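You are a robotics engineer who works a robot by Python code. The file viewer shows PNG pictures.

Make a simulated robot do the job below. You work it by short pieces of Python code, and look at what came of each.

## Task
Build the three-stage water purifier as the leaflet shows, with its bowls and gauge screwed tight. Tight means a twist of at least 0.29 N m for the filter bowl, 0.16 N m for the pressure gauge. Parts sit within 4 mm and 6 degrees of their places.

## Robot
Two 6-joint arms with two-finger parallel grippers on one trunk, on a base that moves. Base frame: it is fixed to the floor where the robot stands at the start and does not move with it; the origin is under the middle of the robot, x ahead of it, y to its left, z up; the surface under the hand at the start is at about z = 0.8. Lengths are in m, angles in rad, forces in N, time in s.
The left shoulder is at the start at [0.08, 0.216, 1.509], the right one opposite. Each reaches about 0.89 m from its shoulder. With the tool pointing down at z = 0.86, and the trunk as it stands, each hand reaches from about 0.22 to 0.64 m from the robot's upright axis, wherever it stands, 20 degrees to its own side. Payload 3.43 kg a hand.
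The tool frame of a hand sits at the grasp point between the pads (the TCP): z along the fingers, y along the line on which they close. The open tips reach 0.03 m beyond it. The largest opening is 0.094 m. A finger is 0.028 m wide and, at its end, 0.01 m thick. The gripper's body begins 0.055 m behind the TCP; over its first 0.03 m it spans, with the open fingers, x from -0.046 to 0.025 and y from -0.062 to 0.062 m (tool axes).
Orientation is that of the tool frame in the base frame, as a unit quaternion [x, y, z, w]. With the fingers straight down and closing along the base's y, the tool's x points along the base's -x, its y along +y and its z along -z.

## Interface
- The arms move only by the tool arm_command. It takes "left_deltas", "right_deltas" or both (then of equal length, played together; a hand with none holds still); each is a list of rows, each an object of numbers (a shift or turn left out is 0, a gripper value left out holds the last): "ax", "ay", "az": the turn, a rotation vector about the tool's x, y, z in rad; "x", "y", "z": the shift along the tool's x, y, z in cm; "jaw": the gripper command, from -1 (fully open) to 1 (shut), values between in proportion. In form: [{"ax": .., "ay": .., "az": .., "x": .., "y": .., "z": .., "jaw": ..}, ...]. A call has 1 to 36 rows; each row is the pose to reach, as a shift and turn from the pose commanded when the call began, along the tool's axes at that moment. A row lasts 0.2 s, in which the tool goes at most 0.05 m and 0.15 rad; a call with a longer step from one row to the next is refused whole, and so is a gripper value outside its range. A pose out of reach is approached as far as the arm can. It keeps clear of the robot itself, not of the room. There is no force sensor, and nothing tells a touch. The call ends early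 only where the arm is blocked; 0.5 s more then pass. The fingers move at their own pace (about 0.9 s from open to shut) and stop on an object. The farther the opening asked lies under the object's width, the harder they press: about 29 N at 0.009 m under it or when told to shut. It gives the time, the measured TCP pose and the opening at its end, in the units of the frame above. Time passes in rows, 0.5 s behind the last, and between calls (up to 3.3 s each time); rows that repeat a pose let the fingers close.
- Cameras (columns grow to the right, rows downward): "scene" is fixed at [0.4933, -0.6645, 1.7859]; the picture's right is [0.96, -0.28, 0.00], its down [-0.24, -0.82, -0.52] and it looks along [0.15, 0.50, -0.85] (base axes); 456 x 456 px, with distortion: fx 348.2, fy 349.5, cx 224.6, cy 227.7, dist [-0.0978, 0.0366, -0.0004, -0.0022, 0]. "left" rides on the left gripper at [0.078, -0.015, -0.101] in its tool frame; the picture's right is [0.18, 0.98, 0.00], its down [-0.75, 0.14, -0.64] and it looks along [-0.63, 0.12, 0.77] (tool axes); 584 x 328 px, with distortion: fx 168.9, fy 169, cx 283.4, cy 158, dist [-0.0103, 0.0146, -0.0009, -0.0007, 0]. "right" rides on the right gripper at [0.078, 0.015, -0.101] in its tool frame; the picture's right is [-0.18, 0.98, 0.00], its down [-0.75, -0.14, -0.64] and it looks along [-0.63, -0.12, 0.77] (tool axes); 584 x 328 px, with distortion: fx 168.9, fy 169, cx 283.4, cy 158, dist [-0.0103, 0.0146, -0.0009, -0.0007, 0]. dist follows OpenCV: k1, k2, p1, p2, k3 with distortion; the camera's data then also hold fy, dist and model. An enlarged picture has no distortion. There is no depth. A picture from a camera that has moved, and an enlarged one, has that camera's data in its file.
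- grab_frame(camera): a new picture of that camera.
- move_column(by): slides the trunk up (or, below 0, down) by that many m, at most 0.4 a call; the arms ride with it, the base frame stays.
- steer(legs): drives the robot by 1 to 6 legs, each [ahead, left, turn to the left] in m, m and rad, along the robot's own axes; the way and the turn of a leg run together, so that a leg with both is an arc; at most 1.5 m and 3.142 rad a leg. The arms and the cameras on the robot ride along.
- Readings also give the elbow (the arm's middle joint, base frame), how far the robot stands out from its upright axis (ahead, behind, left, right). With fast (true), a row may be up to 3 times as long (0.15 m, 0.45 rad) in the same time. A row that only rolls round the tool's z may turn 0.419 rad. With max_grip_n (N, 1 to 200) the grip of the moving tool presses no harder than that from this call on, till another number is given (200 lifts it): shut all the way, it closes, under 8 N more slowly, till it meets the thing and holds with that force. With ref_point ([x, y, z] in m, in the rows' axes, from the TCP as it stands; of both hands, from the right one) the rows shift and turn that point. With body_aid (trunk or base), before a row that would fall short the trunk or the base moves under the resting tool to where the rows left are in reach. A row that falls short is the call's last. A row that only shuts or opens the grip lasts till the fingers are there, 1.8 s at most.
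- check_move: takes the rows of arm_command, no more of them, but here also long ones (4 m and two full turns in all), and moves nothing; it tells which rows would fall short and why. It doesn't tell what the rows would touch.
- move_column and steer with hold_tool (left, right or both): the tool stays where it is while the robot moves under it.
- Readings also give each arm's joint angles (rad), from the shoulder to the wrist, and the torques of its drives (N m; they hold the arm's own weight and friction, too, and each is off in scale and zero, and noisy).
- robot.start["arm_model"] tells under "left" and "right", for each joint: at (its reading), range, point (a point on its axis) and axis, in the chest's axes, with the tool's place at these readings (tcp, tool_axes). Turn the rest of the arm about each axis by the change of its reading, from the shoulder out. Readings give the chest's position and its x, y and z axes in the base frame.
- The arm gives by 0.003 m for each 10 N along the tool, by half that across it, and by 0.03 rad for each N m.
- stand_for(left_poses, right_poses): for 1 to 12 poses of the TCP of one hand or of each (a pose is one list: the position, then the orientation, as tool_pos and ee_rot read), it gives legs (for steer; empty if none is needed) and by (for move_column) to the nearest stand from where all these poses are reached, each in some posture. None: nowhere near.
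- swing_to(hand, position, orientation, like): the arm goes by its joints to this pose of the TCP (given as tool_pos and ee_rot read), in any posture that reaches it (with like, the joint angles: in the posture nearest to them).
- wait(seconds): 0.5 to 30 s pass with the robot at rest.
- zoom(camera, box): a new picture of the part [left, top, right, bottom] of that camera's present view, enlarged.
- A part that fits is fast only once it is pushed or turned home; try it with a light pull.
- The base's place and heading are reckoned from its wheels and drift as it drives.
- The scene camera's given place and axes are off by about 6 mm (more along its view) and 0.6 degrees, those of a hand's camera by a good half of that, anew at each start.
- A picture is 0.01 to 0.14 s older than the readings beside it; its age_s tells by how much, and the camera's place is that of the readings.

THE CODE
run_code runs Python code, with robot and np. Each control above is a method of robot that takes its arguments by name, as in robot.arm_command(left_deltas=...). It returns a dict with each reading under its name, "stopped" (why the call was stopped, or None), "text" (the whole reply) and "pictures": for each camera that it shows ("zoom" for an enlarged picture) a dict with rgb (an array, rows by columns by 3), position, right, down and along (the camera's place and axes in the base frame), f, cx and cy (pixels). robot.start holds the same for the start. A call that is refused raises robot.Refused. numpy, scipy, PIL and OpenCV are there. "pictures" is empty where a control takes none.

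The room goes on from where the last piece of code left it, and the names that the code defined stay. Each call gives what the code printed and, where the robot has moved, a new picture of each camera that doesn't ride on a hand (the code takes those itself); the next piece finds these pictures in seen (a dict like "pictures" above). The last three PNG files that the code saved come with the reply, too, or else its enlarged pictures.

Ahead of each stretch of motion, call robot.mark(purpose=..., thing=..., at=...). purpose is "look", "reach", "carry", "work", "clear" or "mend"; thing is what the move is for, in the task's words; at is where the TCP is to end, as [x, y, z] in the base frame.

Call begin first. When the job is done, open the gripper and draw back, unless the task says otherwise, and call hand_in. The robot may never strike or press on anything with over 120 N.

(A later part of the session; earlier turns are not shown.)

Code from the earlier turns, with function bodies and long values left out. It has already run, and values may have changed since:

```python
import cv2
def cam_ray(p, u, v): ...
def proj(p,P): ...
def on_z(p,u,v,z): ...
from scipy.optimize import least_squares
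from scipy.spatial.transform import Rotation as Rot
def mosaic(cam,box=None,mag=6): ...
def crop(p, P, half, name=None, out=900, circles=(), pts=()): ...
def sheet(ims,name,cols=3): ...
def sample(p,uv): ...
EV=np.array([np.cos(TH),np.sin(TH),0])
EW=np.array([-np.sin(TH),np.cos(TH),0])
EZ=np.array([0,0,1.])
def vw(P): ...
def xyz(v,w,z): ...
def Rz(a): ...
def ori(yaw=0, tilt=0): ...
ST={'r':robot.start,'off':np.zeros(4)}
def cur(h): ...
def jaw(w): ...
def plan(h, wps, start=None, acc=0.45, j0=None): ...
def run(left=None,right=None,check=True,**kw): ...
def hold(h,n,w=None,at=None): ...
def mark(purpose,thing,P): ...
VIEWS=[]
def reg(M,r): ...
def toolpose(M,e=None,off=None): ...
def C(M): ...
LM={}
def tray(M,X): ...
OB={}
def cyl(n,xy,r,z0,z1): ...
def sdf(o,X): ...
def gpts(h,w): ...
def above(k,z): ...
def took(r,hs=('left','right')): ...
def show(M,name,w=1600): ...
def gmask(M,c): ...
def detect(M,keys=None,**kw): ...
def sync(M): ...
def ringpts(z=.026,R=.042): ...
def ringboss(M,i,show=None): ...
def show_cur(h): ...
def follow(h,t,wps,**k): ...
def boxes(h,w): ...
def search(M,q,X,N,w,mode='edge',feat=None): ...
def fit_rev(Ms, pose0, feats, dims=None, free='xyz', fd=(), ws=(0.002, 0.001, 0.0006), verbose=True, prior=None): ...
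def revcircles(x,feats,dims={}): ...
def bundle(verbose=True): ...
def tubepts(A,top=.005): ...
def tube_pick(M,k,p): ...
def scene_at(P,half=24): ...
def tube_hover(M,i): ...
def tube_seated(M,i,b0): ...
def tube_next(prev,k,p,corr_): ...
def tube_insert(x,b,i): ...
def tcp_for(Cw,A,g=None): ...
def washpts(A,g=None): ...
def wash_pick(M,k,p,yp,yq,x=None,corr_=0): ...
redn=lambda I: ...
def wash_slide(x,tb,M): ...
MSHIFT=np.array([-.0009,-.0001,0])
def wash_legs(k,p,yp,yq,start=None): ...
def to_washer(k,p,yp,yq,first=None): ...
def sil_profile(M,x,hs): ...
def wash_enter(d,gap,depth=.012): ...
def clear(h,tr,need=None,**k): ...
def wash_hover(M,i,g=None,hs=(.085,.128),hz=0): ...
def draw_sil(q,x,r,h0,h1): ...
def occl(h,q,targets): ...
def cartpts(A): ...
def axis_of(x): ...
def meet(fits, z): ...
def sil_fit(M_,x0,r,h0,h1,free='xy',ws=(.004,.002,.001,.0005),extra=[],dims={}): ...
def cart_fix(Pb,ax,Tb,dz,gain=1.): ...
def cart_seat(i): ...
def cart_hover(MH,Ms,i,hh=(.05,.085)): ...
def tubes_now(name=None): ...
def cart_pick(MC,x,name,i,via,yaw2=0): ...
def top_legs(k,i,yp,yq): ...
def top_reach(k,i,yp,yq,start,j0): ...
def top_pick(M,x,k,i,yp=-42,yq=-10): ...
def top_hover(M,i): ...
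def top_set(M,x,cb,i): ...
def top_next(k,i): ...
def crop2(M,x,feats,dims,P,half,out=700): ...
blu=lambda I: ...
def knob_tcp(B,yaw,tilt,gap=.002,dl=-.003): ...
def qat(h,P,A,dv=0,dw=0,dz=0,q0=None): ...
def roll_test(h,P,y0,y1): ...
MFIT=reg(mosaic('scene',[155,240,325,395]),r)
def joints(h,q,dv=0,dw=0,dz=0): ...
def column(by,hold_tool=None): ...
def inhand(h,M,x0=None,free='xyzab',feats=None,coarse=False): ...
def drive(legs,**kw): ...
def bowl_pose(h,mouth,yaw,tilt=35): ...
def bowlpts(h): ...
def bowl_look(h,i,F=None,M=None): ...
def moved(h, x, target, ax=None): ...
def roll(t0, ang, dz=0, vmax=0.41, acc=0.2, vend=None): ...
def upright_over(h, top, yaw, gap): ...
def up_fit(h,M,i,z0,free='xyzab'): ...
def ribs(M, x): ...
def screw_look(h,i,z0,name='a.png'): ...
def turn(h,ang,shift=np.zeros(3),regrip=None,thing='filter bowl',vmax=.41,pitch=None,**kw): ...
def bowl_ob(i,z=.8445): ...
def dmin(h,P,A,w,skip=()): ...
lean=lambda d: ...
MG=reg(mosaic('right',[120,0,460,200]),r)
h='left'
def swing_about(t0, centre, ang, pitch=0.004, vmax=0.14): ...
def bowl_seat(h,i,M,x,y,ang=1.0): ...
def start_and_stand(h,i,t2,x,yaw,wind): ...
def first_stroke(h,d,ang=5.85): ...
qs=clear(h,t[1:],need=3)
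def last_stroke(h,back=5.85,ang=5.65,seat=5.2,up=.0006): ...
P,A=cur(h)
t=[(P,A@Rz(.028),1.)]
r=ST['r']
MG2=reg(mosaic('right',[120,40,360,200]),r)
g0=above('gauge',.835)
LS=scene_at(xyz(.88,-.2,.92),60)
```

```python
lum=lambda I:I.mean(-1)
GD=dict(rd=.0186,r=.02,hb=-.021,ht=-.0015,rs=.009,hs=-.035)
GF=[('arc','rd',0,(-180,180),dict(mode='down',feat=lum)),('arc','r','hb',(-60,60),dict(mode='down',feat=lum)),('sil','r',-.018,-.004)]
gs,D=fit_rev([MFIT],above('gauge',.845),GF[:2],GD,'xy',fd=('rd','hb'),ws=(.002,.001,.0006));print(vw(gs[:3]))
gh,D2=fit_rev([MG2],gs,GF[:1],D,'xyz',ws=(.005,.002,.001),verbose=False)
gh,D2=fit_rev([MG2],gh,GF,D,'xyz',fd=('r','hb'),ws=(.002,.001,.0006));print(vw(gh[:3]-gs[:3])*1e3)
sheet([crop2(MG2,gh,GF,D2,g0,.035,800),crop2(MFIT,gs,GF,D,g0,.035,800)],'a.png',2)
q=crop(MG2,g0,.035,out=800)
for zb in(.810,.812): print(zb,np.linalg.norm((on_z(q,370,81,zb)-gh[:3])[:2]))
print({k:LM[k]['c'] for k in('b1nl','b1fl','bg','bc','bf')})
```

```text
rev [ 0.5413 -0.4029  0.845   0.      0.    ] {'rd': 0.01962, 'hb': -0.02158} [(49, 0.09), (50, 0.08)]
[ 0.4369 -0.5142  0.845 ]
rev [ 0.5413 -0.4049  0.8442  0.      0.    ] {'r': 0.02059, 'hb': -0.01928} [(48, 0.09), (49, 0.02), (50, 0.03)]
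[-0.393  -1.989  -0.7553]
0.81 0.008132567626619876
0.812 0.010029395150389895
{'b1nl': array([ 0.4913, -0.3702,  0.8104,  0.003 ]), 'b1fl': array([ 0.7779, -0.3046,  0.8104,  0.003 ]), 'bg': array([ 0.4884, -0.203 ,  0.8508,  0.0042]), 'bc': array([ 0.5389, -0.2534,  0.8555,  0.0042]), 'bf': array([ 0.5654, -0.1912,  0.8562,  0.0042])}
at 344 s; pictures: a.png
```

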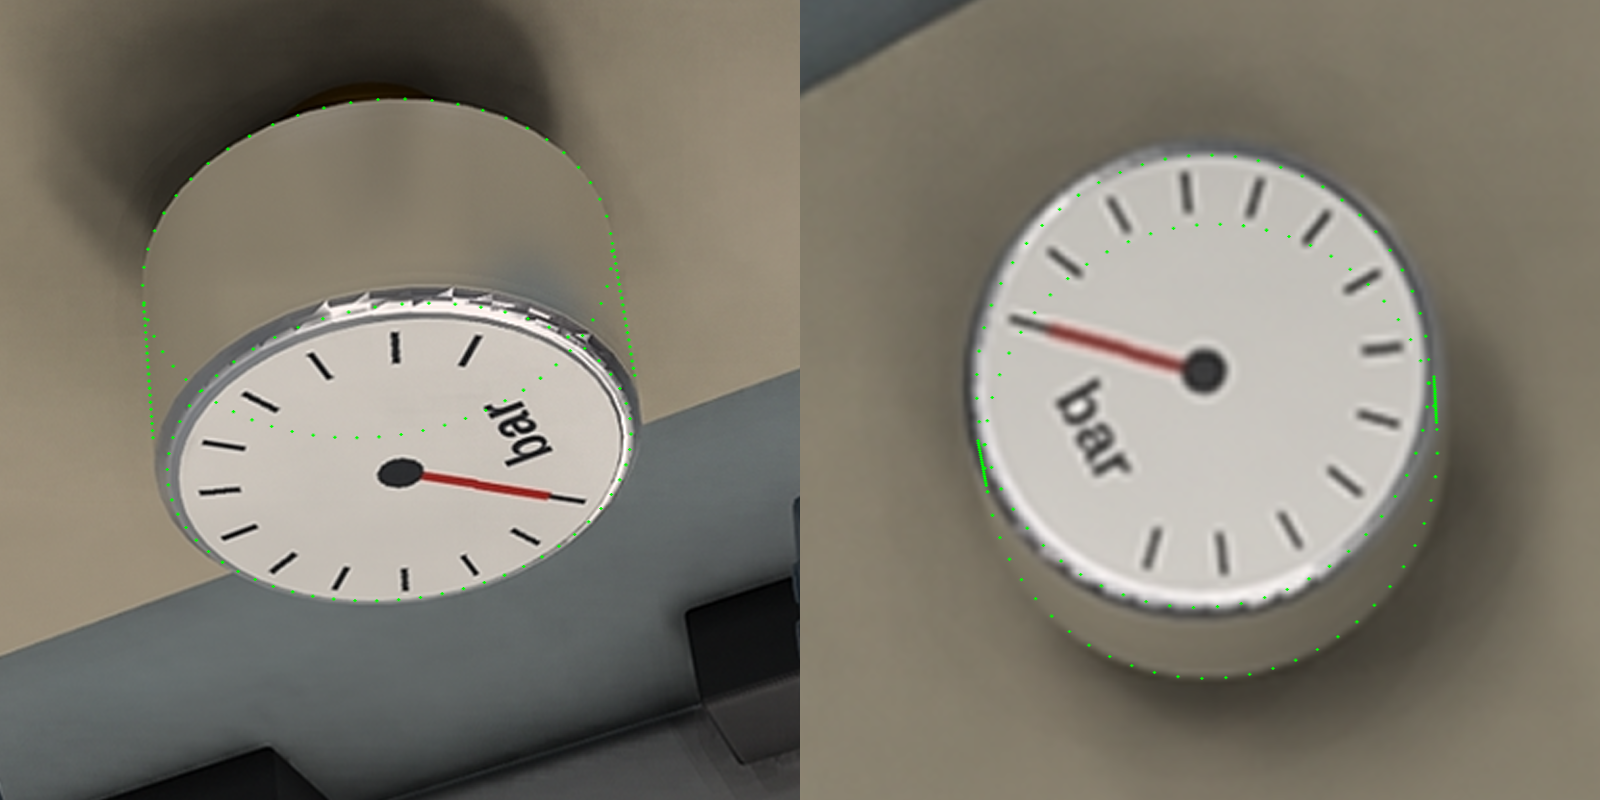

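```python
def ticks(M,x,n=400,R_=.021):
    q=C(M);Rr=Rot.from_rotvec([x[3],x[4],0]).as_matrix();s=np.linspace(-R_,R_,n);X,Y=np.meshgrid(s,s)
    P=x[:3]+np.stack([X,Y,0*X],-1).reshape(-1,3)@Rr.T;uv=proj(q,P).reshape(n,n,2);I=sample(M,uv).astype(np.float32);g=I.max(2)
    bgd=cv2.morphologyEx(g,cv2.MORPH_CLOSE,np.ones((25,25),np.uint8));d=(bgd-g)/np.maximum(bgd,40);d[bgd<.55*np.percentile(bgd,70)]=0;d[np.hypot(X,Y)>.0182]=0
    k,lab,st,cen=cv2.connectedComponentsWithStats((d>.3).astype(np.uint8));px=2*R_/(n-1);out=[];needle=None
    for i in range(1,k):
        m=lab==i;w=d[m];c=np.array([X[m]@w,Y[m]@w])/w.sum();rr=np.hypot(*c);ar=st[i,4]*px*px*1e6
        if .0135<rr<.0175 and 1.0<ar<6: out.append(x[:3]+Rr@np.r_[c,0])
    red=(I[...,0]-I[...,1]>45)&(np.hypot(X,Y)<.014);ang=np.arctan2(Y[red].mean(),X[red].mean()) if red.sum()>20 else None
    return proj(q,np.array(out)),ang
def dial(M,x0,free='xyz',rt=None,it=3,verbose=True):
    x=np.r_[x0,0,0][:5].astype(float);idx=['xyzab'.index(k) for k in free];q=C(M);r_=RT if rt is None else rt
    for _ in range(it):
        uv,ang=ticks(M,x);d=cam_ray(q,uv[:,0],uv[:,1]);o=q['position']
        def loc(z):
            Rr=Rot.from_rotvec([z[3],z[4],0]).as_matrix();P=o+d*(((z[:3]-o)@Rr[:,2])/(d@Rr[:,2]))[:,None];return ((P-z[:3])@Rr)[:,:2]
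        p=loc(x);a=np.arctan2(p[:,1],p[:,0]);ph=np.angle(np.exp(16j*a).sum())/16;kk=np.round((a-ph)/(np.pi/8))
        def f(y):
            z=x.copy();z[idx]=y[:len(idx)];aa=y[-2]+kk*np.pi/8;return ((loc(z)-(y[-1] if rt else RT)*np.c_[np.cos(aa),np.sin(aa)])*1e3).ravel()
        s=least_squares(f,np.r_[x[idx],ph,r_],x_scale=1e-3,loss='cauchy',f_scale=.1);x[idx]=s.x[:len(idx)];r_=s.x[-1]
    if ang is not None: ang=s.x[-2]+np.round((ang-s.x[-2])/(np.pi/8))*np.pi/8
    if verbose: print('dial',x.round(5),'n',len(uv),'rms',np.median(abs(s.fun)).round(3),'r',round(r_,5),'needle',None if ang is None else np.degrees(ang).round(1))
    return x,ang,r_
RT=.0155;gs,a_,RT=dial(MFIT,gs,'xy',rt=.0155)
gh,a_,_=dial(MG2,gh,'xyz');print(vw(gh[:3]-gs[:3])*1e3);gh2,a_,_=dial(MG2,gh,'xyzab')
_,GD=fit_rev([MG2],gh,GF[1:],dict(D2),'',fd=('r','hb'),ws=(.001,.0006));print(GD)
q=crop(MG2,g0,.035,out=800)
for zb in(.8075,.8085,.8095): print(zb,np.linalg.norm((on_z(q,370,81,zb+gh[2]-gs[2])-gh[:3])[:2]))
```

```text
dial [ 0.5415 -0.4023  0.845   0.      0.    ] n 12 rms 0.046 r 0.01574 needle 147.8
dial [ 0.5417 -0.4026  0.8431  0.      0.    ] n 12 rms 0.041 r 0.01574 needle 147.7
[ 0.0428 -0.2883 -1.8772]
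dial [ 0.5417 -0.402   0.8426  0.0043 -0.0045] n 12 rms 0.028 r 0.01574 needle 147.6
rev [ 0.5417 -0.4026  0.8431  0.      0.    ] {'r': 0.02092, 'hb': -0.02024} [(49, 0.01), (50, 0.04)]
{'rd': np.float64(0.019615732895463037), 'r': np.float64(0.02091507087309516), 'hb': np.float64(-0.02024400347170139), 'ht': -0.0015, 'rs': 0.009, 'hs': -0.035}
0.8075 0.006330560663124161
0.8085 0.0072675945068837264
0.8095 0.008210271067561177
at 344 s; pictures: none, as the robot has not moved
```

```python
GG=np.array([.002,0,.018]);h='right'
Pt,At=toolpose(MG2);Pc,A=cur(h);G=Pc+(gh[:3]-[0,0,.010]-At@GG)-Pt;print(vw(G-Pc)*1e3)
tr=plan(h,[dict(P=G-.015*A[:,2],v=.08,b=.01),dict(P=G,v=.045)]);clear(h,tr,need=3,skip=['gauge'])
P,A0=cur('left');y0=np.degrees(np.arctan2(-(A0[:,0]@EW),-(A0[:,0]@EV)));print(y0)
tl=hold('left',1,w=.058);tl+=follow('left',tl,[dict(P=P+[0,0,.036]-.002*EV,A=lean(7)@ori(y0+8,0),v=.12,b=.015),dict(P=xyz(.45,.19,1.10),A=lean(25)@ori(y0+50,0),v=.2)]);clear('left',tl[1:],need=3)
n=max(len(tl),len(tr));print(len(tl),len(tr));tr=hold(h,n-len(tr))+tr
mark('reach','pressure gauge',G);r=run(left=tl,right=tr)
r=run(right=hold(h,1,w=0),max_grip_n=16)
M=reg(mosaic('right',[200,30,360,170]),r);gx,ang,_=dial(M,gh);Pt,At=toolpose(M);print(At.T@(gx[:3]-[0,0,.01]-Pt)*1e3)
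sheet([crop2(M,gx,GF[1:],GD,gx[:3]-[0,0,.015],.04,800)],'a.png',1)
```

```text
[  5.7029  24.8836 -56.2827]
right 6 rows; ik err 0.0000 q4min 0.58 q6max 1.57 q7 -2.17 -2.09 ['board1:3mm finger@5', 'table:7mm finger@5', 'hold1:60mm finger@5', 'hold2:68mm finger@5']
174.58155833146026
left 12 rows; ik err 0.0000 q4min 1.70 q6max 1.95 q7 -2.98 -2.57 ['knob1:7mm finger@0', 'bowl1:9mm finger@0', 'tube1:26mm finger@0', 'bowl2:30mm finger@0']
13 6
t 347.3 stopped None chest [-0.0129, -0.1145, 1.5055]
left vw [0.45 0.19 1.1 ] read-cmd [ 0.7 -0.7 -2.3] [-4.  1. -2.] fk-cmd [ 0.6  0.4 -1.6] [-3. -3. -0.] w 0.0576 
   q [0.25, 0.024, 0.0, 2.114, 0.11, -1.712, -2.574] tq [0.03, 10.88, 0.51, 6.19, 0.04, 0.45, -0.11]
right vw [ 0.433  -0.5201  0.8469] read-cmd [1.5 0.5 1.4] [-6.  5.  0.] fk-cmd [1.6 0.9 1.2] [-6.  5.  1.] w 0.0564 
   q [0.675, 0.508, 0.0, 0.576, 0.482, -1.342, -2.157] tq [-1.43, 15.22, 0.4, 6.77, 0.56, -0.27, -0.09]
t 349.1 stopped None chest [-0.0124, -0.1145, 1.5055]
right vw [ 0.433  -0.5201  0.8469] read-cmd [ 2.1 -0.4  1.5] [-7. -2. -1.] fk-cmd [ 2.7 -0.2  1.7] [-8. -1. -1.] w 0.0408 
   q [0.677, 0.503, 0.0, 0.588, 0.483, -1.342, -2.157] tq [0.16, 13.01, 0.44, 6.09, -0.06, -0.72, -0.05]
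dial [ 0.541  -0.4033  0.8432  0.      0.    ] n 12 rms 0.101 r 0.01574 needle 147.0
[ 1.5081  0.2854 16.1252]
at 349 s; pictures: scene, a.png
```

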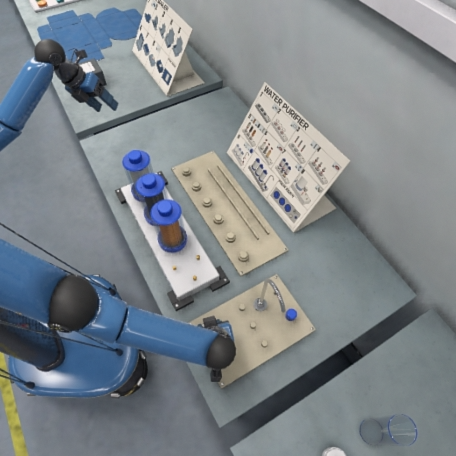

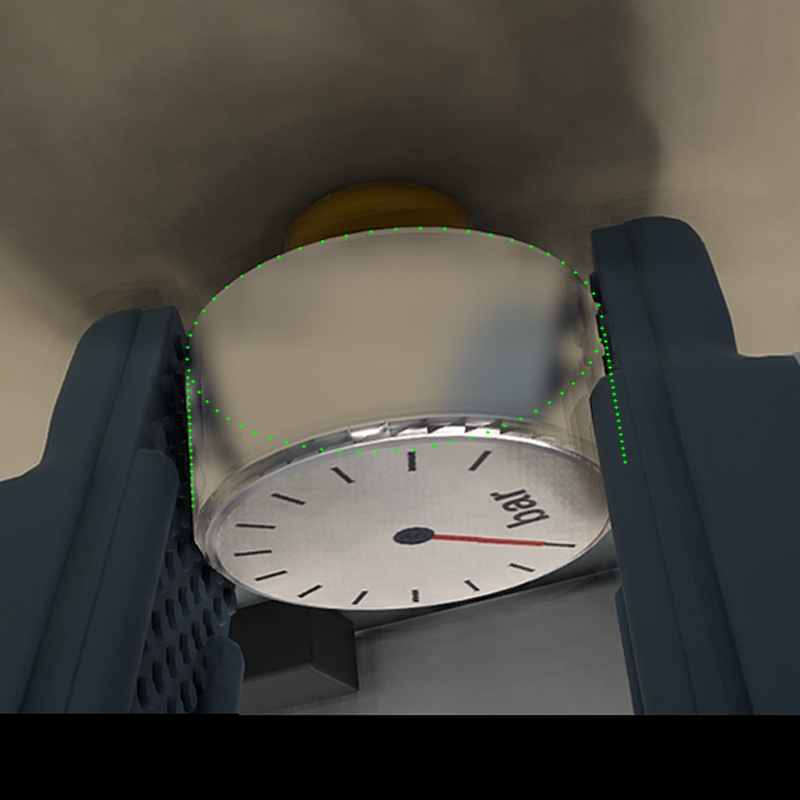

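```python
SP=scene_at(xyz(.468,-.33,.85),24)
Mp=[M_ for M_ in VIEWS if M_['cam']=='right' and abs(M_['r']['t']-246.2)<.2][0]
ims=[]
for k in('bg','bc','bf'):
    c=LM[k]['c'][:3]+MSHIFT;ims+=[crop(SP,c-[0,0,.004],.014,out=500,circles=[[*c,.0042]])]
for k in('bg','bc','bf'):
    c=LM[k]['c'][:3]+MSHIFT;ims+=[crop(Mp,c-[0,0,.004],.014,out=500,circles=[[*c,.0042]])]
for k in('bg','bc','bf'):
    c=LM[k]['c'][:3]+MSHIFT;ims+=[crop(MG,c-[0,0,.004],.014,out=500,circles=[[*c,.0042]])]
sheet(ims,'a.png',3)
```

```text
at 349 s; pictures: a.png
```

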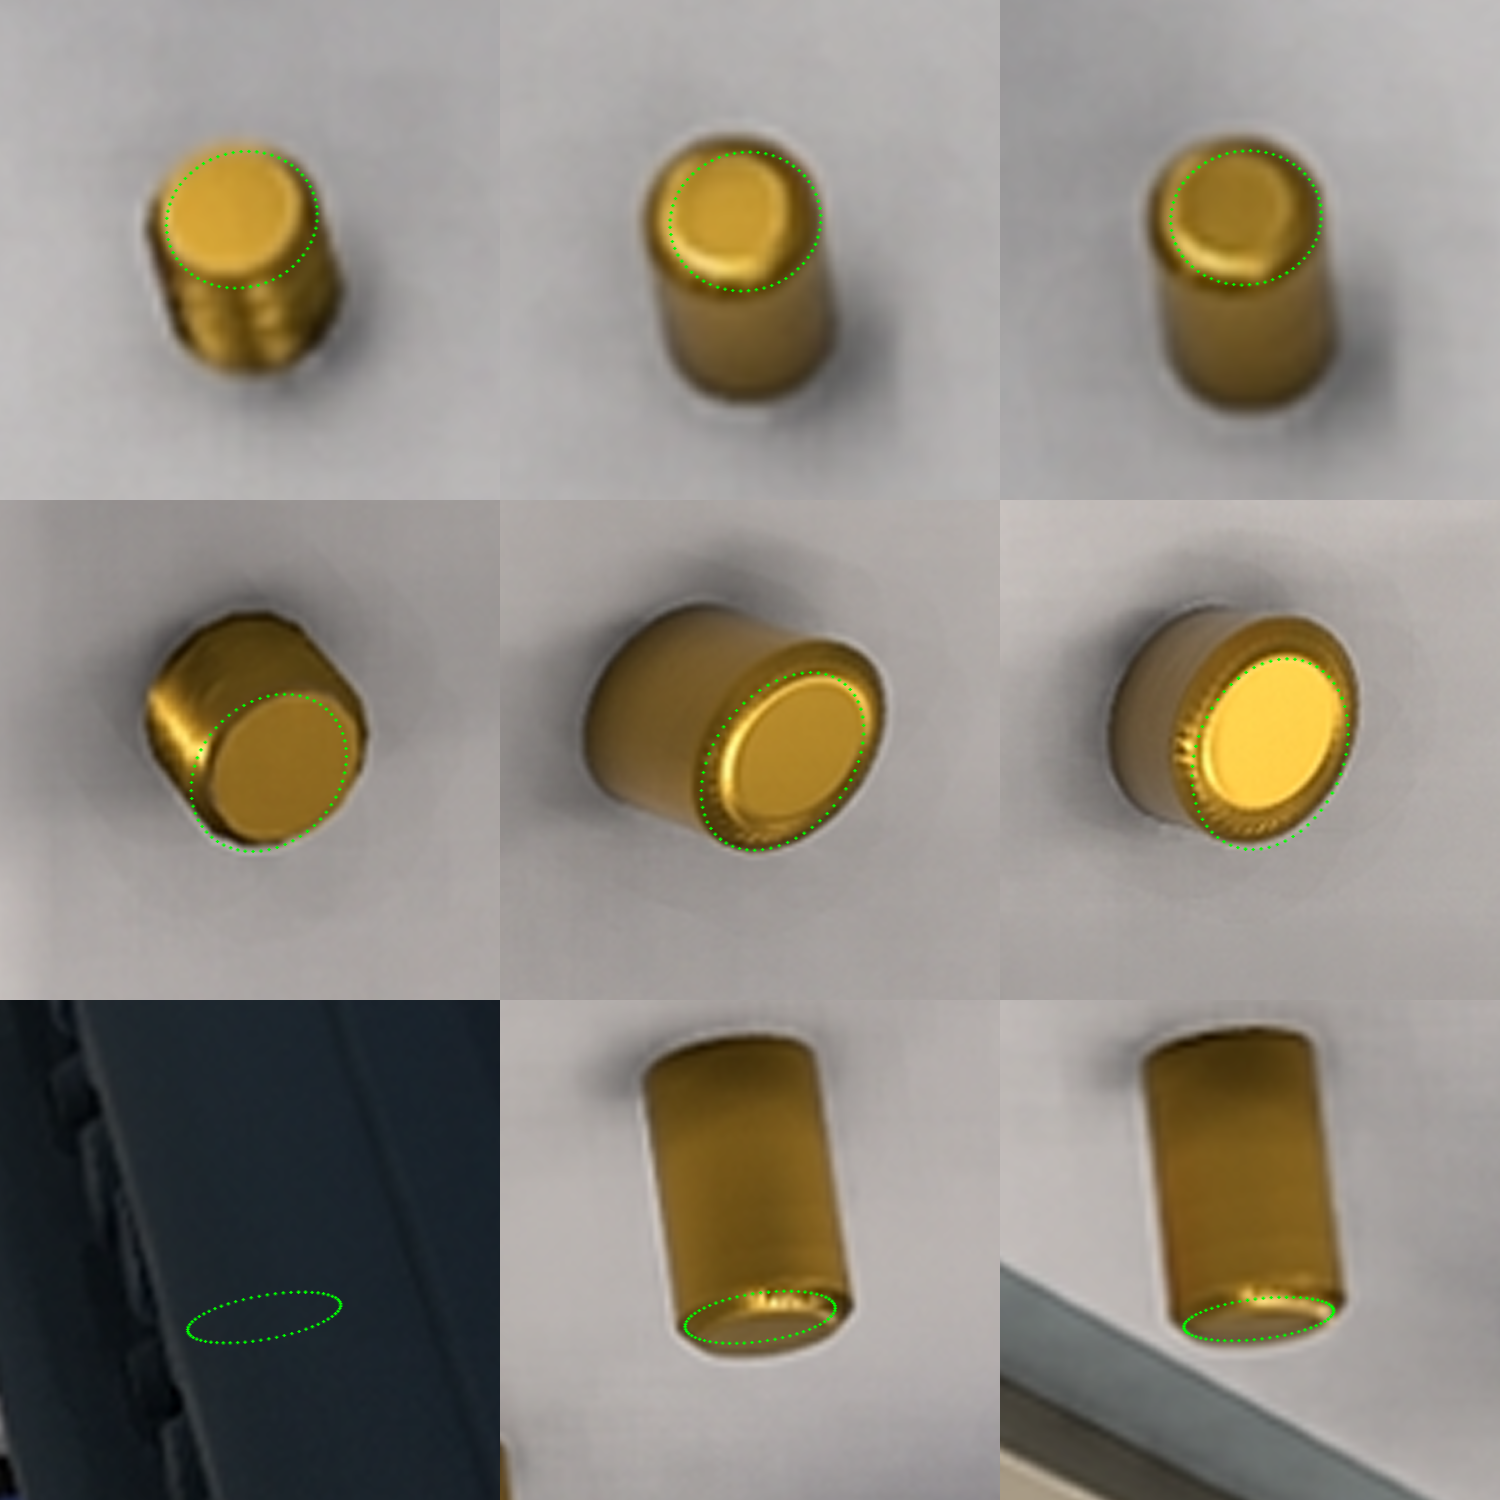

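```python
yel=lambda I:(I[...,0]-I[...,2])/(I.sum(-1)+30)*255
YD=dict(mode='down',feat=yel)
PD=dict(r=.0049,rt=.0038,L=.016)
PF=[('arc','r',0,(-70,70),YD),('sil','r',.001,.009,YD),('arc','rt','L',(140,220),YD)]
PIN={};PL={}
for k in('bg','bc','bf'):
    c=np.r_[(LM[k]['c'][:3]+MSHIFT)[:2],.841];D=dict(PD,L=.011 if k=='bg' else .016)
    x_,D=fit_rev([SP],c,PF,D,'xy',fd=('r','L'),ws=(.002,.001,.0006));PIN[k]=x_;PL[k]=D
    x2,D2=fit_rev([Mp],x_,PF,D,'xy',fd=('r','L'),ws=(.002,.001,.0006));print(k,vw(x_[:3]),'hand-scene',vw(x2[:3]-x_[:3])*1e3)
    if k!='bg': x2,D2=fit_rev([MG],x_,PF,D,'xy',fd=('r','L'),ws=(.002,.001,.0006));print('   side hand-scene',vw(x2[:3]-x_[:3])*1e3)
def gaugepts(g):
    a=np.linspace(0,6.28,24);A=ori(0,30);out=[]
    for z,r_ in((.01,.021),(-.01,.021),(-.026,.01)): out.append(g+np.c_[r_*np.cos(a),r_*np.sin(a),z+0*a]@A)
    return np.vstack(out)
Pt,At=toolpose(M);GT=At.T@(gx[:3]-Pt);P,A=cur(h);AH=ori(148,30)
H=above(PIN['bg'],.852+.007+.036)-AH@GT-(Pt-P)
t=plan(h,[dict(P=P+[0,0,.03],v=.07,b=.008),dict(P=above(P*.8+H*.2,.925),A=ori(88,30),v=.2,b=.03),dict(P=above(H,.922),A=ori(143,30),v=.2,b=.012),dict(P=H,A=AH,v=.07)])
OB.pop('gauge',None);qs=clear(h,[(p,a,jaw(.042)) for p,a,_ in t],held=gaugepts(GG),skip=['board1','table'],top=6);print(qs[-1])
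```

```text
rev [ 0.487  -0.2031  0.841   0.      0.    ] {'r': 0.00455, 'L': 0.01138} [(50, 0.05), (50, 0.03), (50, 0.0)]
rev [ 0.4883 -0.2035  0.841   0.      0.    ] {'r': 0.00483, 'L': 0.01149} [(50, 0.03), (50, 0.01), (50, 0.03)]
bg [ 0.4289 -0.3073  0.841 ] hand-scene [ 1.1328 -0.7108  0.    ]
rev [ 0.5373 -0.2533  0.841   0.      0.    ] {'r': 0.00444, 'L': 0.0169} [(50, 0.03), (50, 0.03), (50, 0.04)]
rev [ 0.5387 -0.2534  0.841   0.      0.    ] {'r': 0.00477, 'L': 0.01679} [(50, 0.02), (50, 0.03), (50, 0.06)]
bc [ 0.4667 -0.3676  0.841 ] hand-scene [ 1.3388 -0.4292  0.    ]
rev [ 0.5377 -0.2544  0.841   0.      0.    ] {'r': 0.00471, 'L': 0.0169} [(50, 0.01), (50, 0.01)]
   side hand-scene [ 0.1216 -1.1257  0.    ]
rev [ 0.564  -0.1909  0.841   0.      0.    ] {'r': 0.00442, 'L': 0.01651} [(50, 0.02), (50, 0.02), (50, 0.02)]
rev [ 0.5655 -0.1907  0.841   0.      0.    ] {'r': 0.00469, 'L': 0.01923} [(50, 0.03), (50, 0.34), (50, 0.04)]
bf [ 0.5067 -0.3127  0.841 ] hand-scene [ 1.5057 -0.1182  0.    ]
rev [ 0.5644 -0.1918  0.841   0.      0.    ] {'r': 0.00466, 'L': 0.01619} [(50, 0.03), (50, 0.01), (50, 0.02)]
   side hand-scene [ 0.1798 -1.001   0.    ]
right 16 rows; ik err 0.0000 q4min 0.66 q6max 1.87 q7 -2.67 -2.09 ['bg:1mm held@15', 'bowl3:11mm plate@15', 'manifold:16mm held@15', 'collar3:20mm finger@15', 'cart3:25mm plate@15', 'boss3:31mm finger@15']
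Traceback (most recent call last):
  File "code156", line 18, in <module>
    OB.pop('gauge',None);qs=clear(h,[(p,a,jaw(.042)) for p,a,_ in t],held=gaugepts(GG),skip=['board1','table'],top=6);print(qs[-1])
                            ~~~~~^^^^^^^^^^^^^^^^^^^^^^^^^^^^^^^^^^^^^^^^^^^^^^^^^^^^^^^^^^^^^^^^^^^^^^^^^^^^^^^^^^^^
  File "code66", line 9, in clear
    if m<need or e>.0005: raise RuntimeError('path too close or out of reach')
                          ^^^^^^^^^^^^^^^^^^^^^^^^^^^^^^^^^^^^^^^^^^^^^^^^^^^^
RuntimeError: path too close or out of reach
at 349 s; pictures: none, as the robot has not moved
```

```python
PL={'bg':dict(r=.0048,rt=.0038,L=.0115),'bc':dict(r=.00475,rt=.0038,L=.0168),'bf':dict(r=.00475,rt=.0038,L=.0165)}
for k in PIN: cyl(k,PIN[k],.005,.83,.841+PL[k]['L'])
qs=clear(h,[(p,a,jaw(.042)) for p,a,_ in t],held=gaugepts(GG),skip=['board1','table'],top=4)
mark('carry','pressure gauge',H);r=run(right=t)
def gauge_look(name='a.png'):
    r=ST['r'];M=reg(mosaic('right',[200,20,360,170]),r);Pt,At=toolpose(M);gx,ang,_=dial(M,Pt+At@GT);S_=scene_at(gx[:3]-[0,0,.02],22)
    print('gauge top in tool',(At.T@(gx[:3]-Pt)*1e3).round(1))
    sheet([crop2(M,gx,GF[1:],GD,gx[:3]-[0,0,.025],.04,900),crop(S_,gx[:3]-[0,0,.02],.045,out=900)],name,2);return M,S_,gx,ang
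M,S_,gx,ang=gauge_look()
```

```text
right 16 rows; ik err 0.0000 q4min 0.66 q6max 1.87 q7 -2.67 -2.09 ['bg:4mm held@15', 'bowl3:11mm plate@15', 'manifold:16mm held@15', 'collar3:20mm finger@15']
t 352.8 stopped None chest [-0.0127, -0.1143, 1.5055]
right vw [ 0.4326 -0.3097  0.8986] read-cmd [ 1.2  2.  -0.4] [-4. -0.  3.] fk-cmd [0.4 1.1 1.5] [-4.  1.  4.] w 0.0405 
   q [0.082, 0.422, 0.0, 0.904, 0.232, -1.796, -2.67] tq [-0.48, 14.66, 0.35, 7.12, 0.23, -0.48, -0.08]
dial [ 0.4858 -0.2025  0.8952  0.      0.    ] n 12 rms 0.086 r 0.01574 needle -139.8
gauge top in tool [-2.7  0.5  6.5]
at 353 s; pictures: scene, a.png
```

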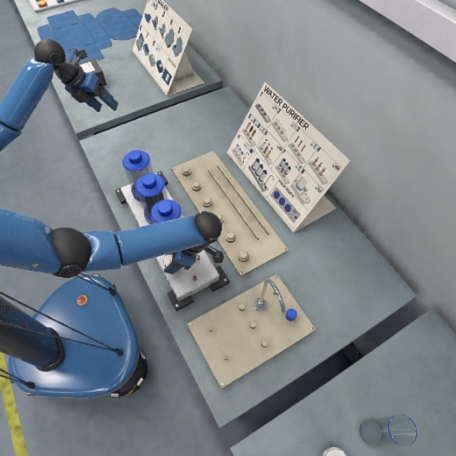

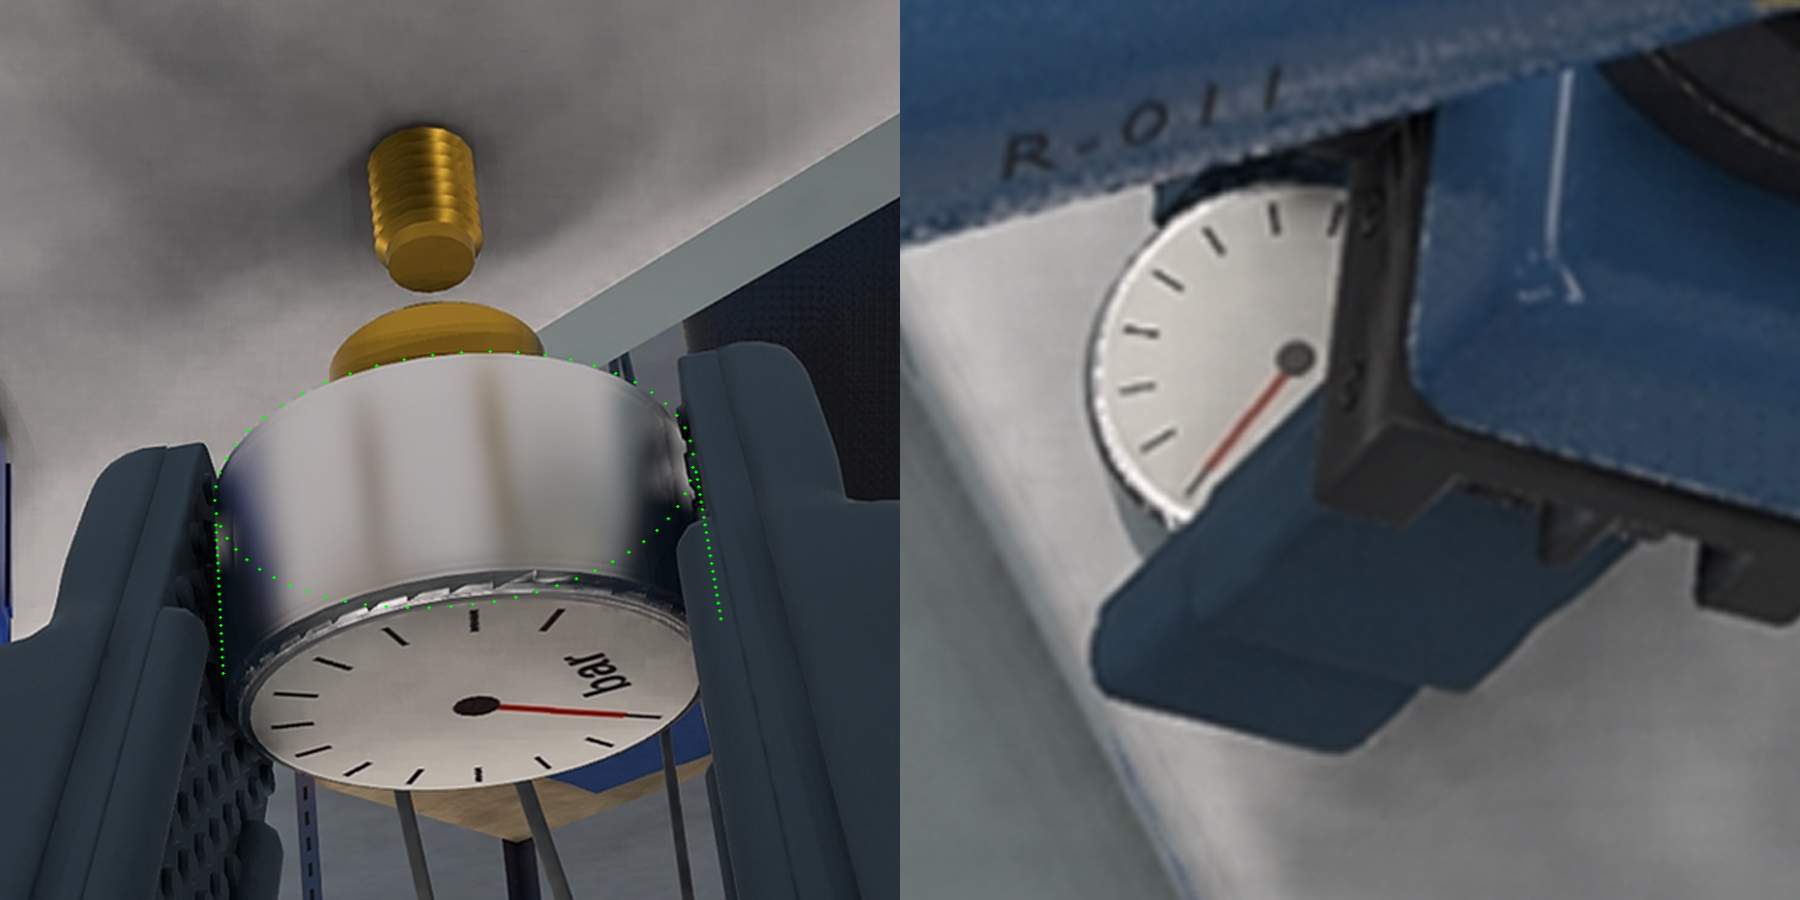

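```python
g2,ang,_=dial(M,gx,'xyzab');print('lean',vw(axis_of(g2))*1e3,vw(g2[:3]-PIN['bg'][:3])*1e3)
GF2=[('arc',.0209,-.0202,(-60,60)),('arc','rs','hs',(-65,65),YD),('sil',.0209,-.018,-.004,dict(sides=(1,)))]
for gg in(gx,g2):
    _,D=fit_rev([M],gg,GF2[:2],dict(rs=.0095,hs=-.035),'',fd=('rs','hs'),ws=(.002,.001,.0005))
ph,D3=fit_rev([M],PIN['bg'],PF,PL['bg'],'xy',fd=('r','L'),ws=(.003,.0015,.0008,.0005))
ph2,D4=fit_rev([M],ph,PF,PL['bg'],'xyz',ws=(.001,.0005))
print('HAND pin - gauge',vw(ph[:3]-gx[:3])*1e3,vw(ph[:3]-g2[:3])*1e3,vw(ph2[:3]-gx[:3])*1e3)
hub,_=fit_rev([S_],gx,[('arc','rh',0,(-180,180),dict(mode='up',feat=lum))],dict(rh=.0018),'xy',fd=('rh',),ws=(.002,.001,.0006))
print('SCENE pin - hub',vw(PIN['bg'][:3]-hub[:3])*1e3)
o=C(S_)['position'];print('scene ray',vw((hub[:3]-o)/(hub[2]-o[2])));o=C(M)['position'];print('hand ray',vw((ph[:3]-o)/(ph[2]-o[2])))
q=crop2(M,g2,GF2[:2],D,gx[:3]-[0,0,.035],.025,900);q2=crop2(M,ph,PF,D3,gx[:3]-[0,0,.035],.025,900);q['im']=np.maximum(q['im'],q2['im']);sheet([q,crop(S_,hub[:3],.02,out=900,circles=[[*hub[:3],.0018],[*hub[:3],RT]])],'a.png',2)
```

```text
dial [ 0.4844 -0.2017  0.8944  0.0149  0.0029] n 12 rms 0.032 r 0.01574 needle -139.8
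lean [ -0.5095 -15.2259 999.884 ] [-2.1845  1.9001 53.3771]
rev [ 0.4858 -0.2025  0.8952  0.      0.    ] {'rs': 0.0091, 'hs': -0.03397} [(43, 0.1), (50, 0.11)]
rev [ 0.4844 -0.2017  0.8944  0.0149  0.0029] {'rs': 0.00973, 'hs': -0.034} [(43, 0.17), (50, 0.04)]
rev [ 0.4883 -0.2038  0.841   0.      0.    ] {'r': 0.00498, 'L': 0.01133} [(50, 0.07), (50, 0.02), (50, 0.02)]
rev [ 0.489  -0.2042  0.8414  0.      0.    ] {} [(50, 0.05), (50, 0.14), (50, 0.02)]
HAND pin - gauge [  2.1738  -1.8056 -54.2081] [  3.3428  -2.8981 -53.3771] [  2.7011  -2.3166 -53.8044]
rev [ 0.4876 -0.2043  0.8952  0.      0.    ] {'rh': 0.00213} [(39, 0.08)]
SCENE pin - hub [ -0.329    1.3285 -54.2081]
scene ray [-0.1055 -0.5139  1.    ]
hand ray [ 0.8809 -0.7004  1.    ]
at 353 s; pictures: a.png
```

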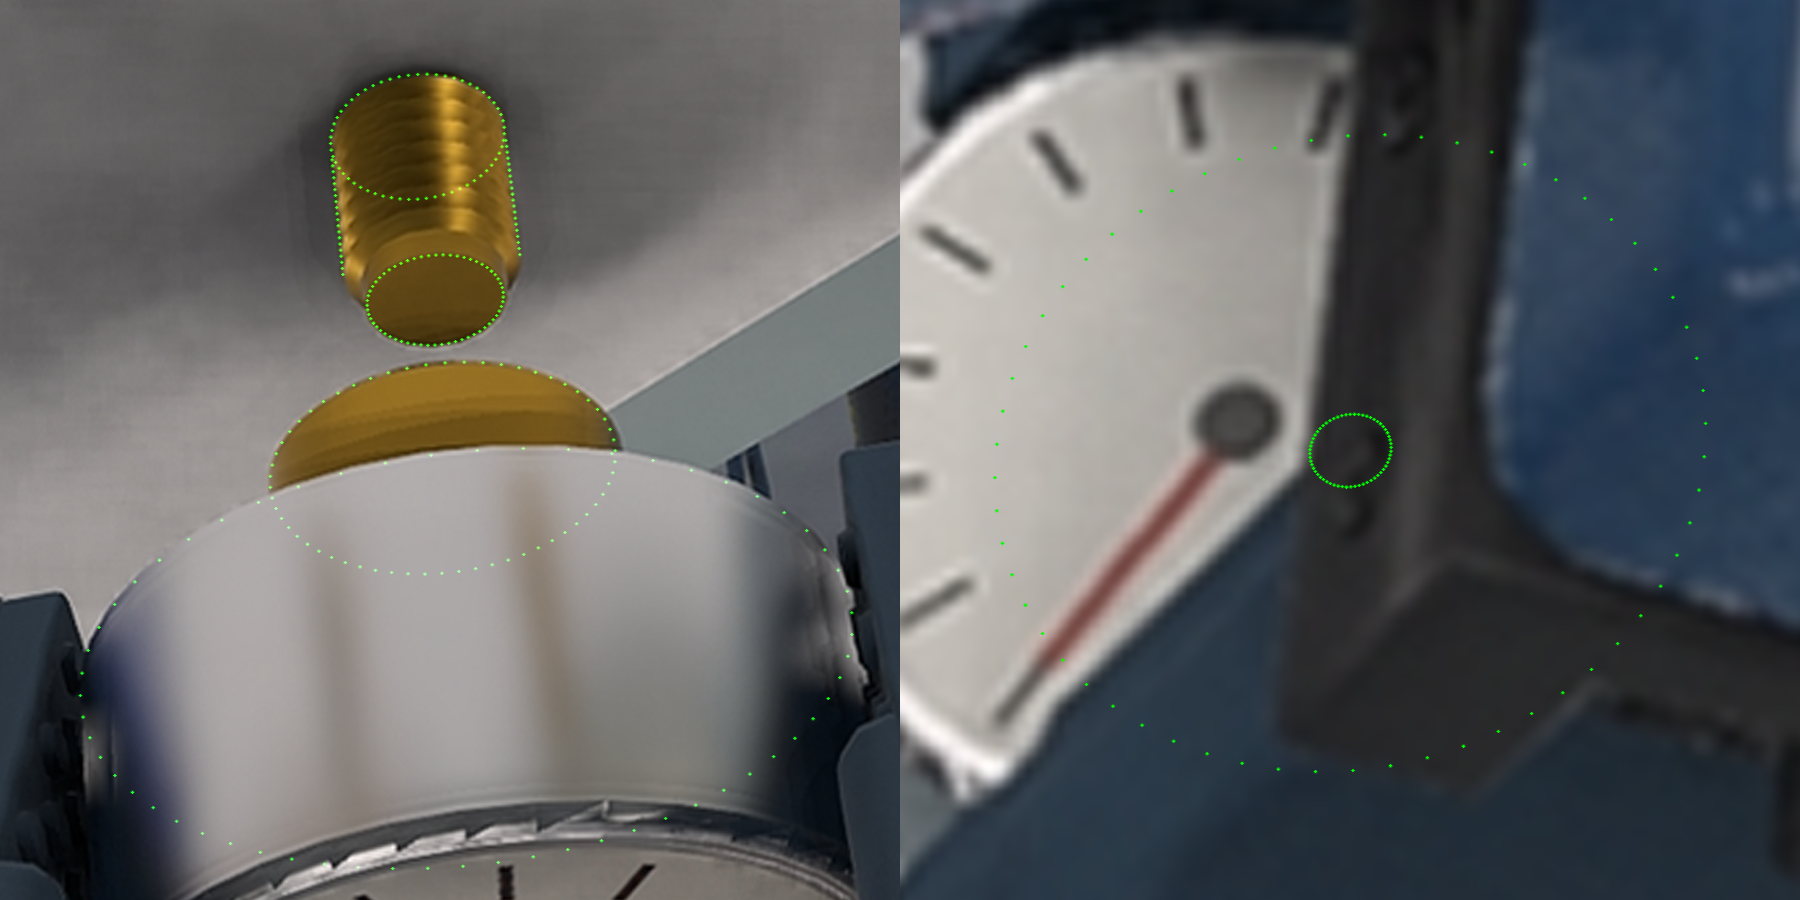

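```python
q=crop(S_,hub[:3],.02,out=900);h0=on_z(q,338,420,.8950)
hub,_=fit_rev([S_],h0,[('arc','rh',0,(-180,180),dict(mode='up',feat=lum))],dict(rh=.002),'xy',fd=('rh',),ws=(.0008,.0005))
print('SCENE pin - hub',vw(PIN['bg'][:3]-hub[:3])*1e3)
def cross_rays(items):
    # items: (camera position, point on the ray, offset to subtract); the nearest common point
    A_=np.zeros((3,3));b=np.zeros(3)
    for o,p,off in items: d=(p-o)/np.linalg.norm(p-o);N=np.eye(3)-np.outer(d,d);A_+=N;b+=N@(p-off)
    X=np.linalg.solve(A_,b);print('miss mm',[round(np.linalg.norm(np.cross(X-(p-off),(p-o)/np.linalg.norm(p-o)))*1e3,2) for o,p,off in items]);return X
dl=cross_rays([(C(S_)['position'],hub[:3],PIN['bg'][:3]),(C(M)['position'],g2[:3],ph[:3])]);print('dial - pin base',vw(dl)*1e3)
print('stem mouth - pin',vw(dl-.034*axis_of(g2))*1e3)
```

```text
rev [ 0.4831 -0.2014  0.895   0.      0.    ] {'rh': 0.00194} [(50, 0.02)]
SCENE pin - hub [  3.3981  -2.4968 -54.    ]
miss mm [np.float64(0.03), np.float64(0.03)]
dial - pin base [-3.3224  2.8485 53.3811]
stem mouth - pin [-3.3051  3.3662 19.3851]
at 353 s; pictures: none, as the robot has not moved
```

```python
GL=.034
def gauge_meas(g0,name='a.png'):
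    r=ST['r'];M=reg(mosaic('right',[200,20,360,170]),r);Pt,At=toolpose(M);g,ang,_=dial(M,np.r_[Pt+At@GT,0,0],'xyzab');S_=scene_at(g[:3]-[0,0,.02],22)
    p,_=fit_rev([M],PIN['bg'],[PF[0],('sil','r',.001,.004,YD)],PL['bg']|dict(r=.00498),'xy',ws=(.003,.0015,.0008,.0005))
    h0=g[:3]-p[:3]+PIN['bg'][:3];hub,_=fit_rev([S_],h0,[('arc',.00194,0,(-180,180),dict(mode='up',feat=lum))],{},'xy',ws=(.001,.0007,.0005))
    dl=cross_rays([(C(S_)['position'],hub[:3],PIN['bg'][:3]),(C(M)['position'],g[:3],p[:3])]);m=dl-GL*axis_of(g)
    print('hand only',(vw(g[:3]-p[:3])*1e3).round(2),'dial',(vw(dl)*1e3).round(2),'mouth',(vw(m)*1e3).round(2),'lean',(vw(axis_of(g))[:2]*1e3).round(1),'in tool',(At.T@(g[:3]-Pt)*1e3).round(1))
    q=crop2(M,p,PF,PL['bg'],g[:3]-[0,0,.025],.035,800);sheet([q,crop(S_,hub[:3],.03,out=800,circles=[[*hub[:3],.002]])],name,2);return M,g,m,ang
def gauge_to(g,m,z,k=.8):
    P,A=cur('right');Pt,At=toolpose(M);mouth=P+(g[:3]-GL*axis_of(g)-Pt);R_=Rot.from_rotvec(k*np.cross(axis_of(g),EZ)).as_matrix()
    return mouth+[-m[0],-m[1],z-m[2]]+R_@(P-mouth),R_@A
GT=toolpose(M)[1].T@(g2[:3]-toolpose(M)[0]);m=dl-GL*axis_of(g2)
P1,A1=gauge_to(g2,m,.0145);t=plan(h,[dict(P=P1,A=A1,v=.02)]);mark('carry','pressure gauge',P1);r=run(right=t)
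M,g,m,ang=gauge_meas(g2)
```

```text
t 353.7 stopped None chest [-0.0126, -0.1144, 1.5055]
right vw [ 0.4359 -0.3126  0.8938] read-cmd [ 0.6 -0.3  0.4] [-2. -0.  4.] fk-cmd [0.  0.8 0.4] [-2.  1.  4.] w 0.0405 
   q [0.084, 0.443, 0.0, 0.852, 0.22, -1.765, -2.677] tq [-1.34, 15.16, 0.39, 7.69, 0.29, -0.61, 0.01]
dial [ 0.4878 -0.2041  0.8885  0.0047  0.0009] n 12 rms 0.031 r 0.01574 needle -139.7
rev [ 0.4873 -0.2039  0.841   0.      0.    ] {} [(50, 0.04), (50, 0.02)]
rev [ 0.4882 -0.2034  0.8885  0.      0.    ] {} [(50, 0.02)]
miss mm [np.float64(0.05), np.float64(0.05)]
hand only [ 0.49 -0.34 47.48] dial [ 1.06 -0.74 47.82] mouth [ 1.07 -0.58 13.82] lean [-0.2 -4.7] in tool [-3.7  0.2  8. ]
at 354 s; pictures: scene, a.png
```

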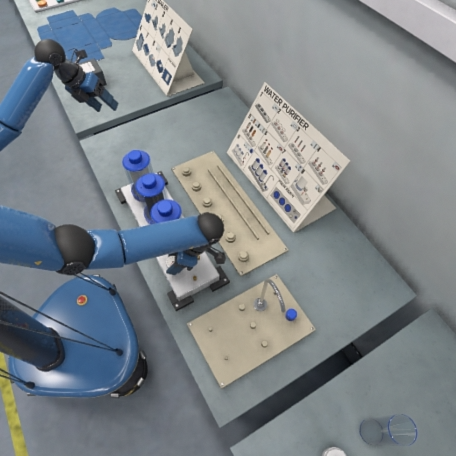

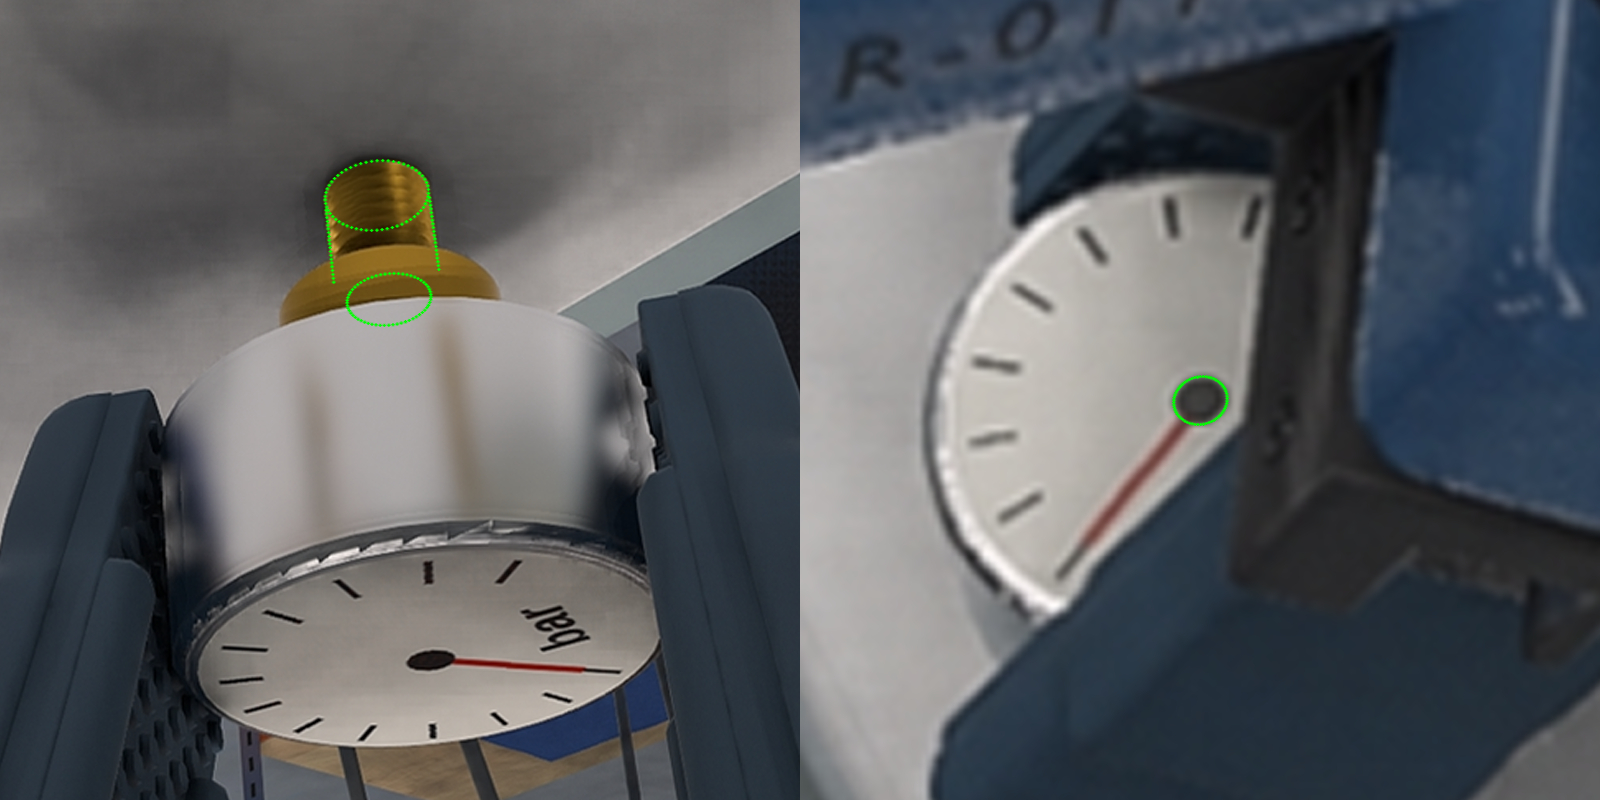

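```python
P1,A1=gauge_to(g,m*[.85,.85,1],.0128,k=.5);P2=P1-[0,0,.0048];t=plan(h,[dict(P=P1,A=A1,v=.01,b=.001),dict(P=P2,v=.012)]);mark('carry','pressure gauge',P2);r=run(right=t)
M,g,m,ang=gauge_meas(g)
```

```text
t 354.5 stopped None chest [-0.013, -0.1144, 1.5055]
right vw [ 0.435 -0.312  0.888] read-cmd [ 1.7 -0.4 -0.5] [-0.  0.  4.] fk-cmd [2.1 0.4 0.6] [-1. -2.  4.] w 0.0405 
   q [0.084, 0.456, 0.0, 0.812, 0.218, -1.735, -2.683] tq [-1.3, 14.2, 0.29, 7.44, 0.24, -0.66, -0.02]
dial [ 0.4891 -0.2041  0.8826  0.0039 -0.0026] n 12 rms 0.028 r 0.01574 needle -139.8
rev [ 0.4895 -0.2035  0.841   0.      0.    ] {} [(50, 0.04), (46, 0.28)]
rev [ 0.4864 -0.2036  0.8826  0.      0.    ] {} [(50, 0.03)]
miss mm [np.float64(0.0), np.float64(0.0)]
hand only [-0.54 -0.48 41.62] dial [-0.64 -0.4  41.56] mouth [-0.52 -0.29  7.56] lean [-3.4 -3.2] in tool [-3.7  0.2  8.1]
at 355 s; pictures: scene, a.png
```

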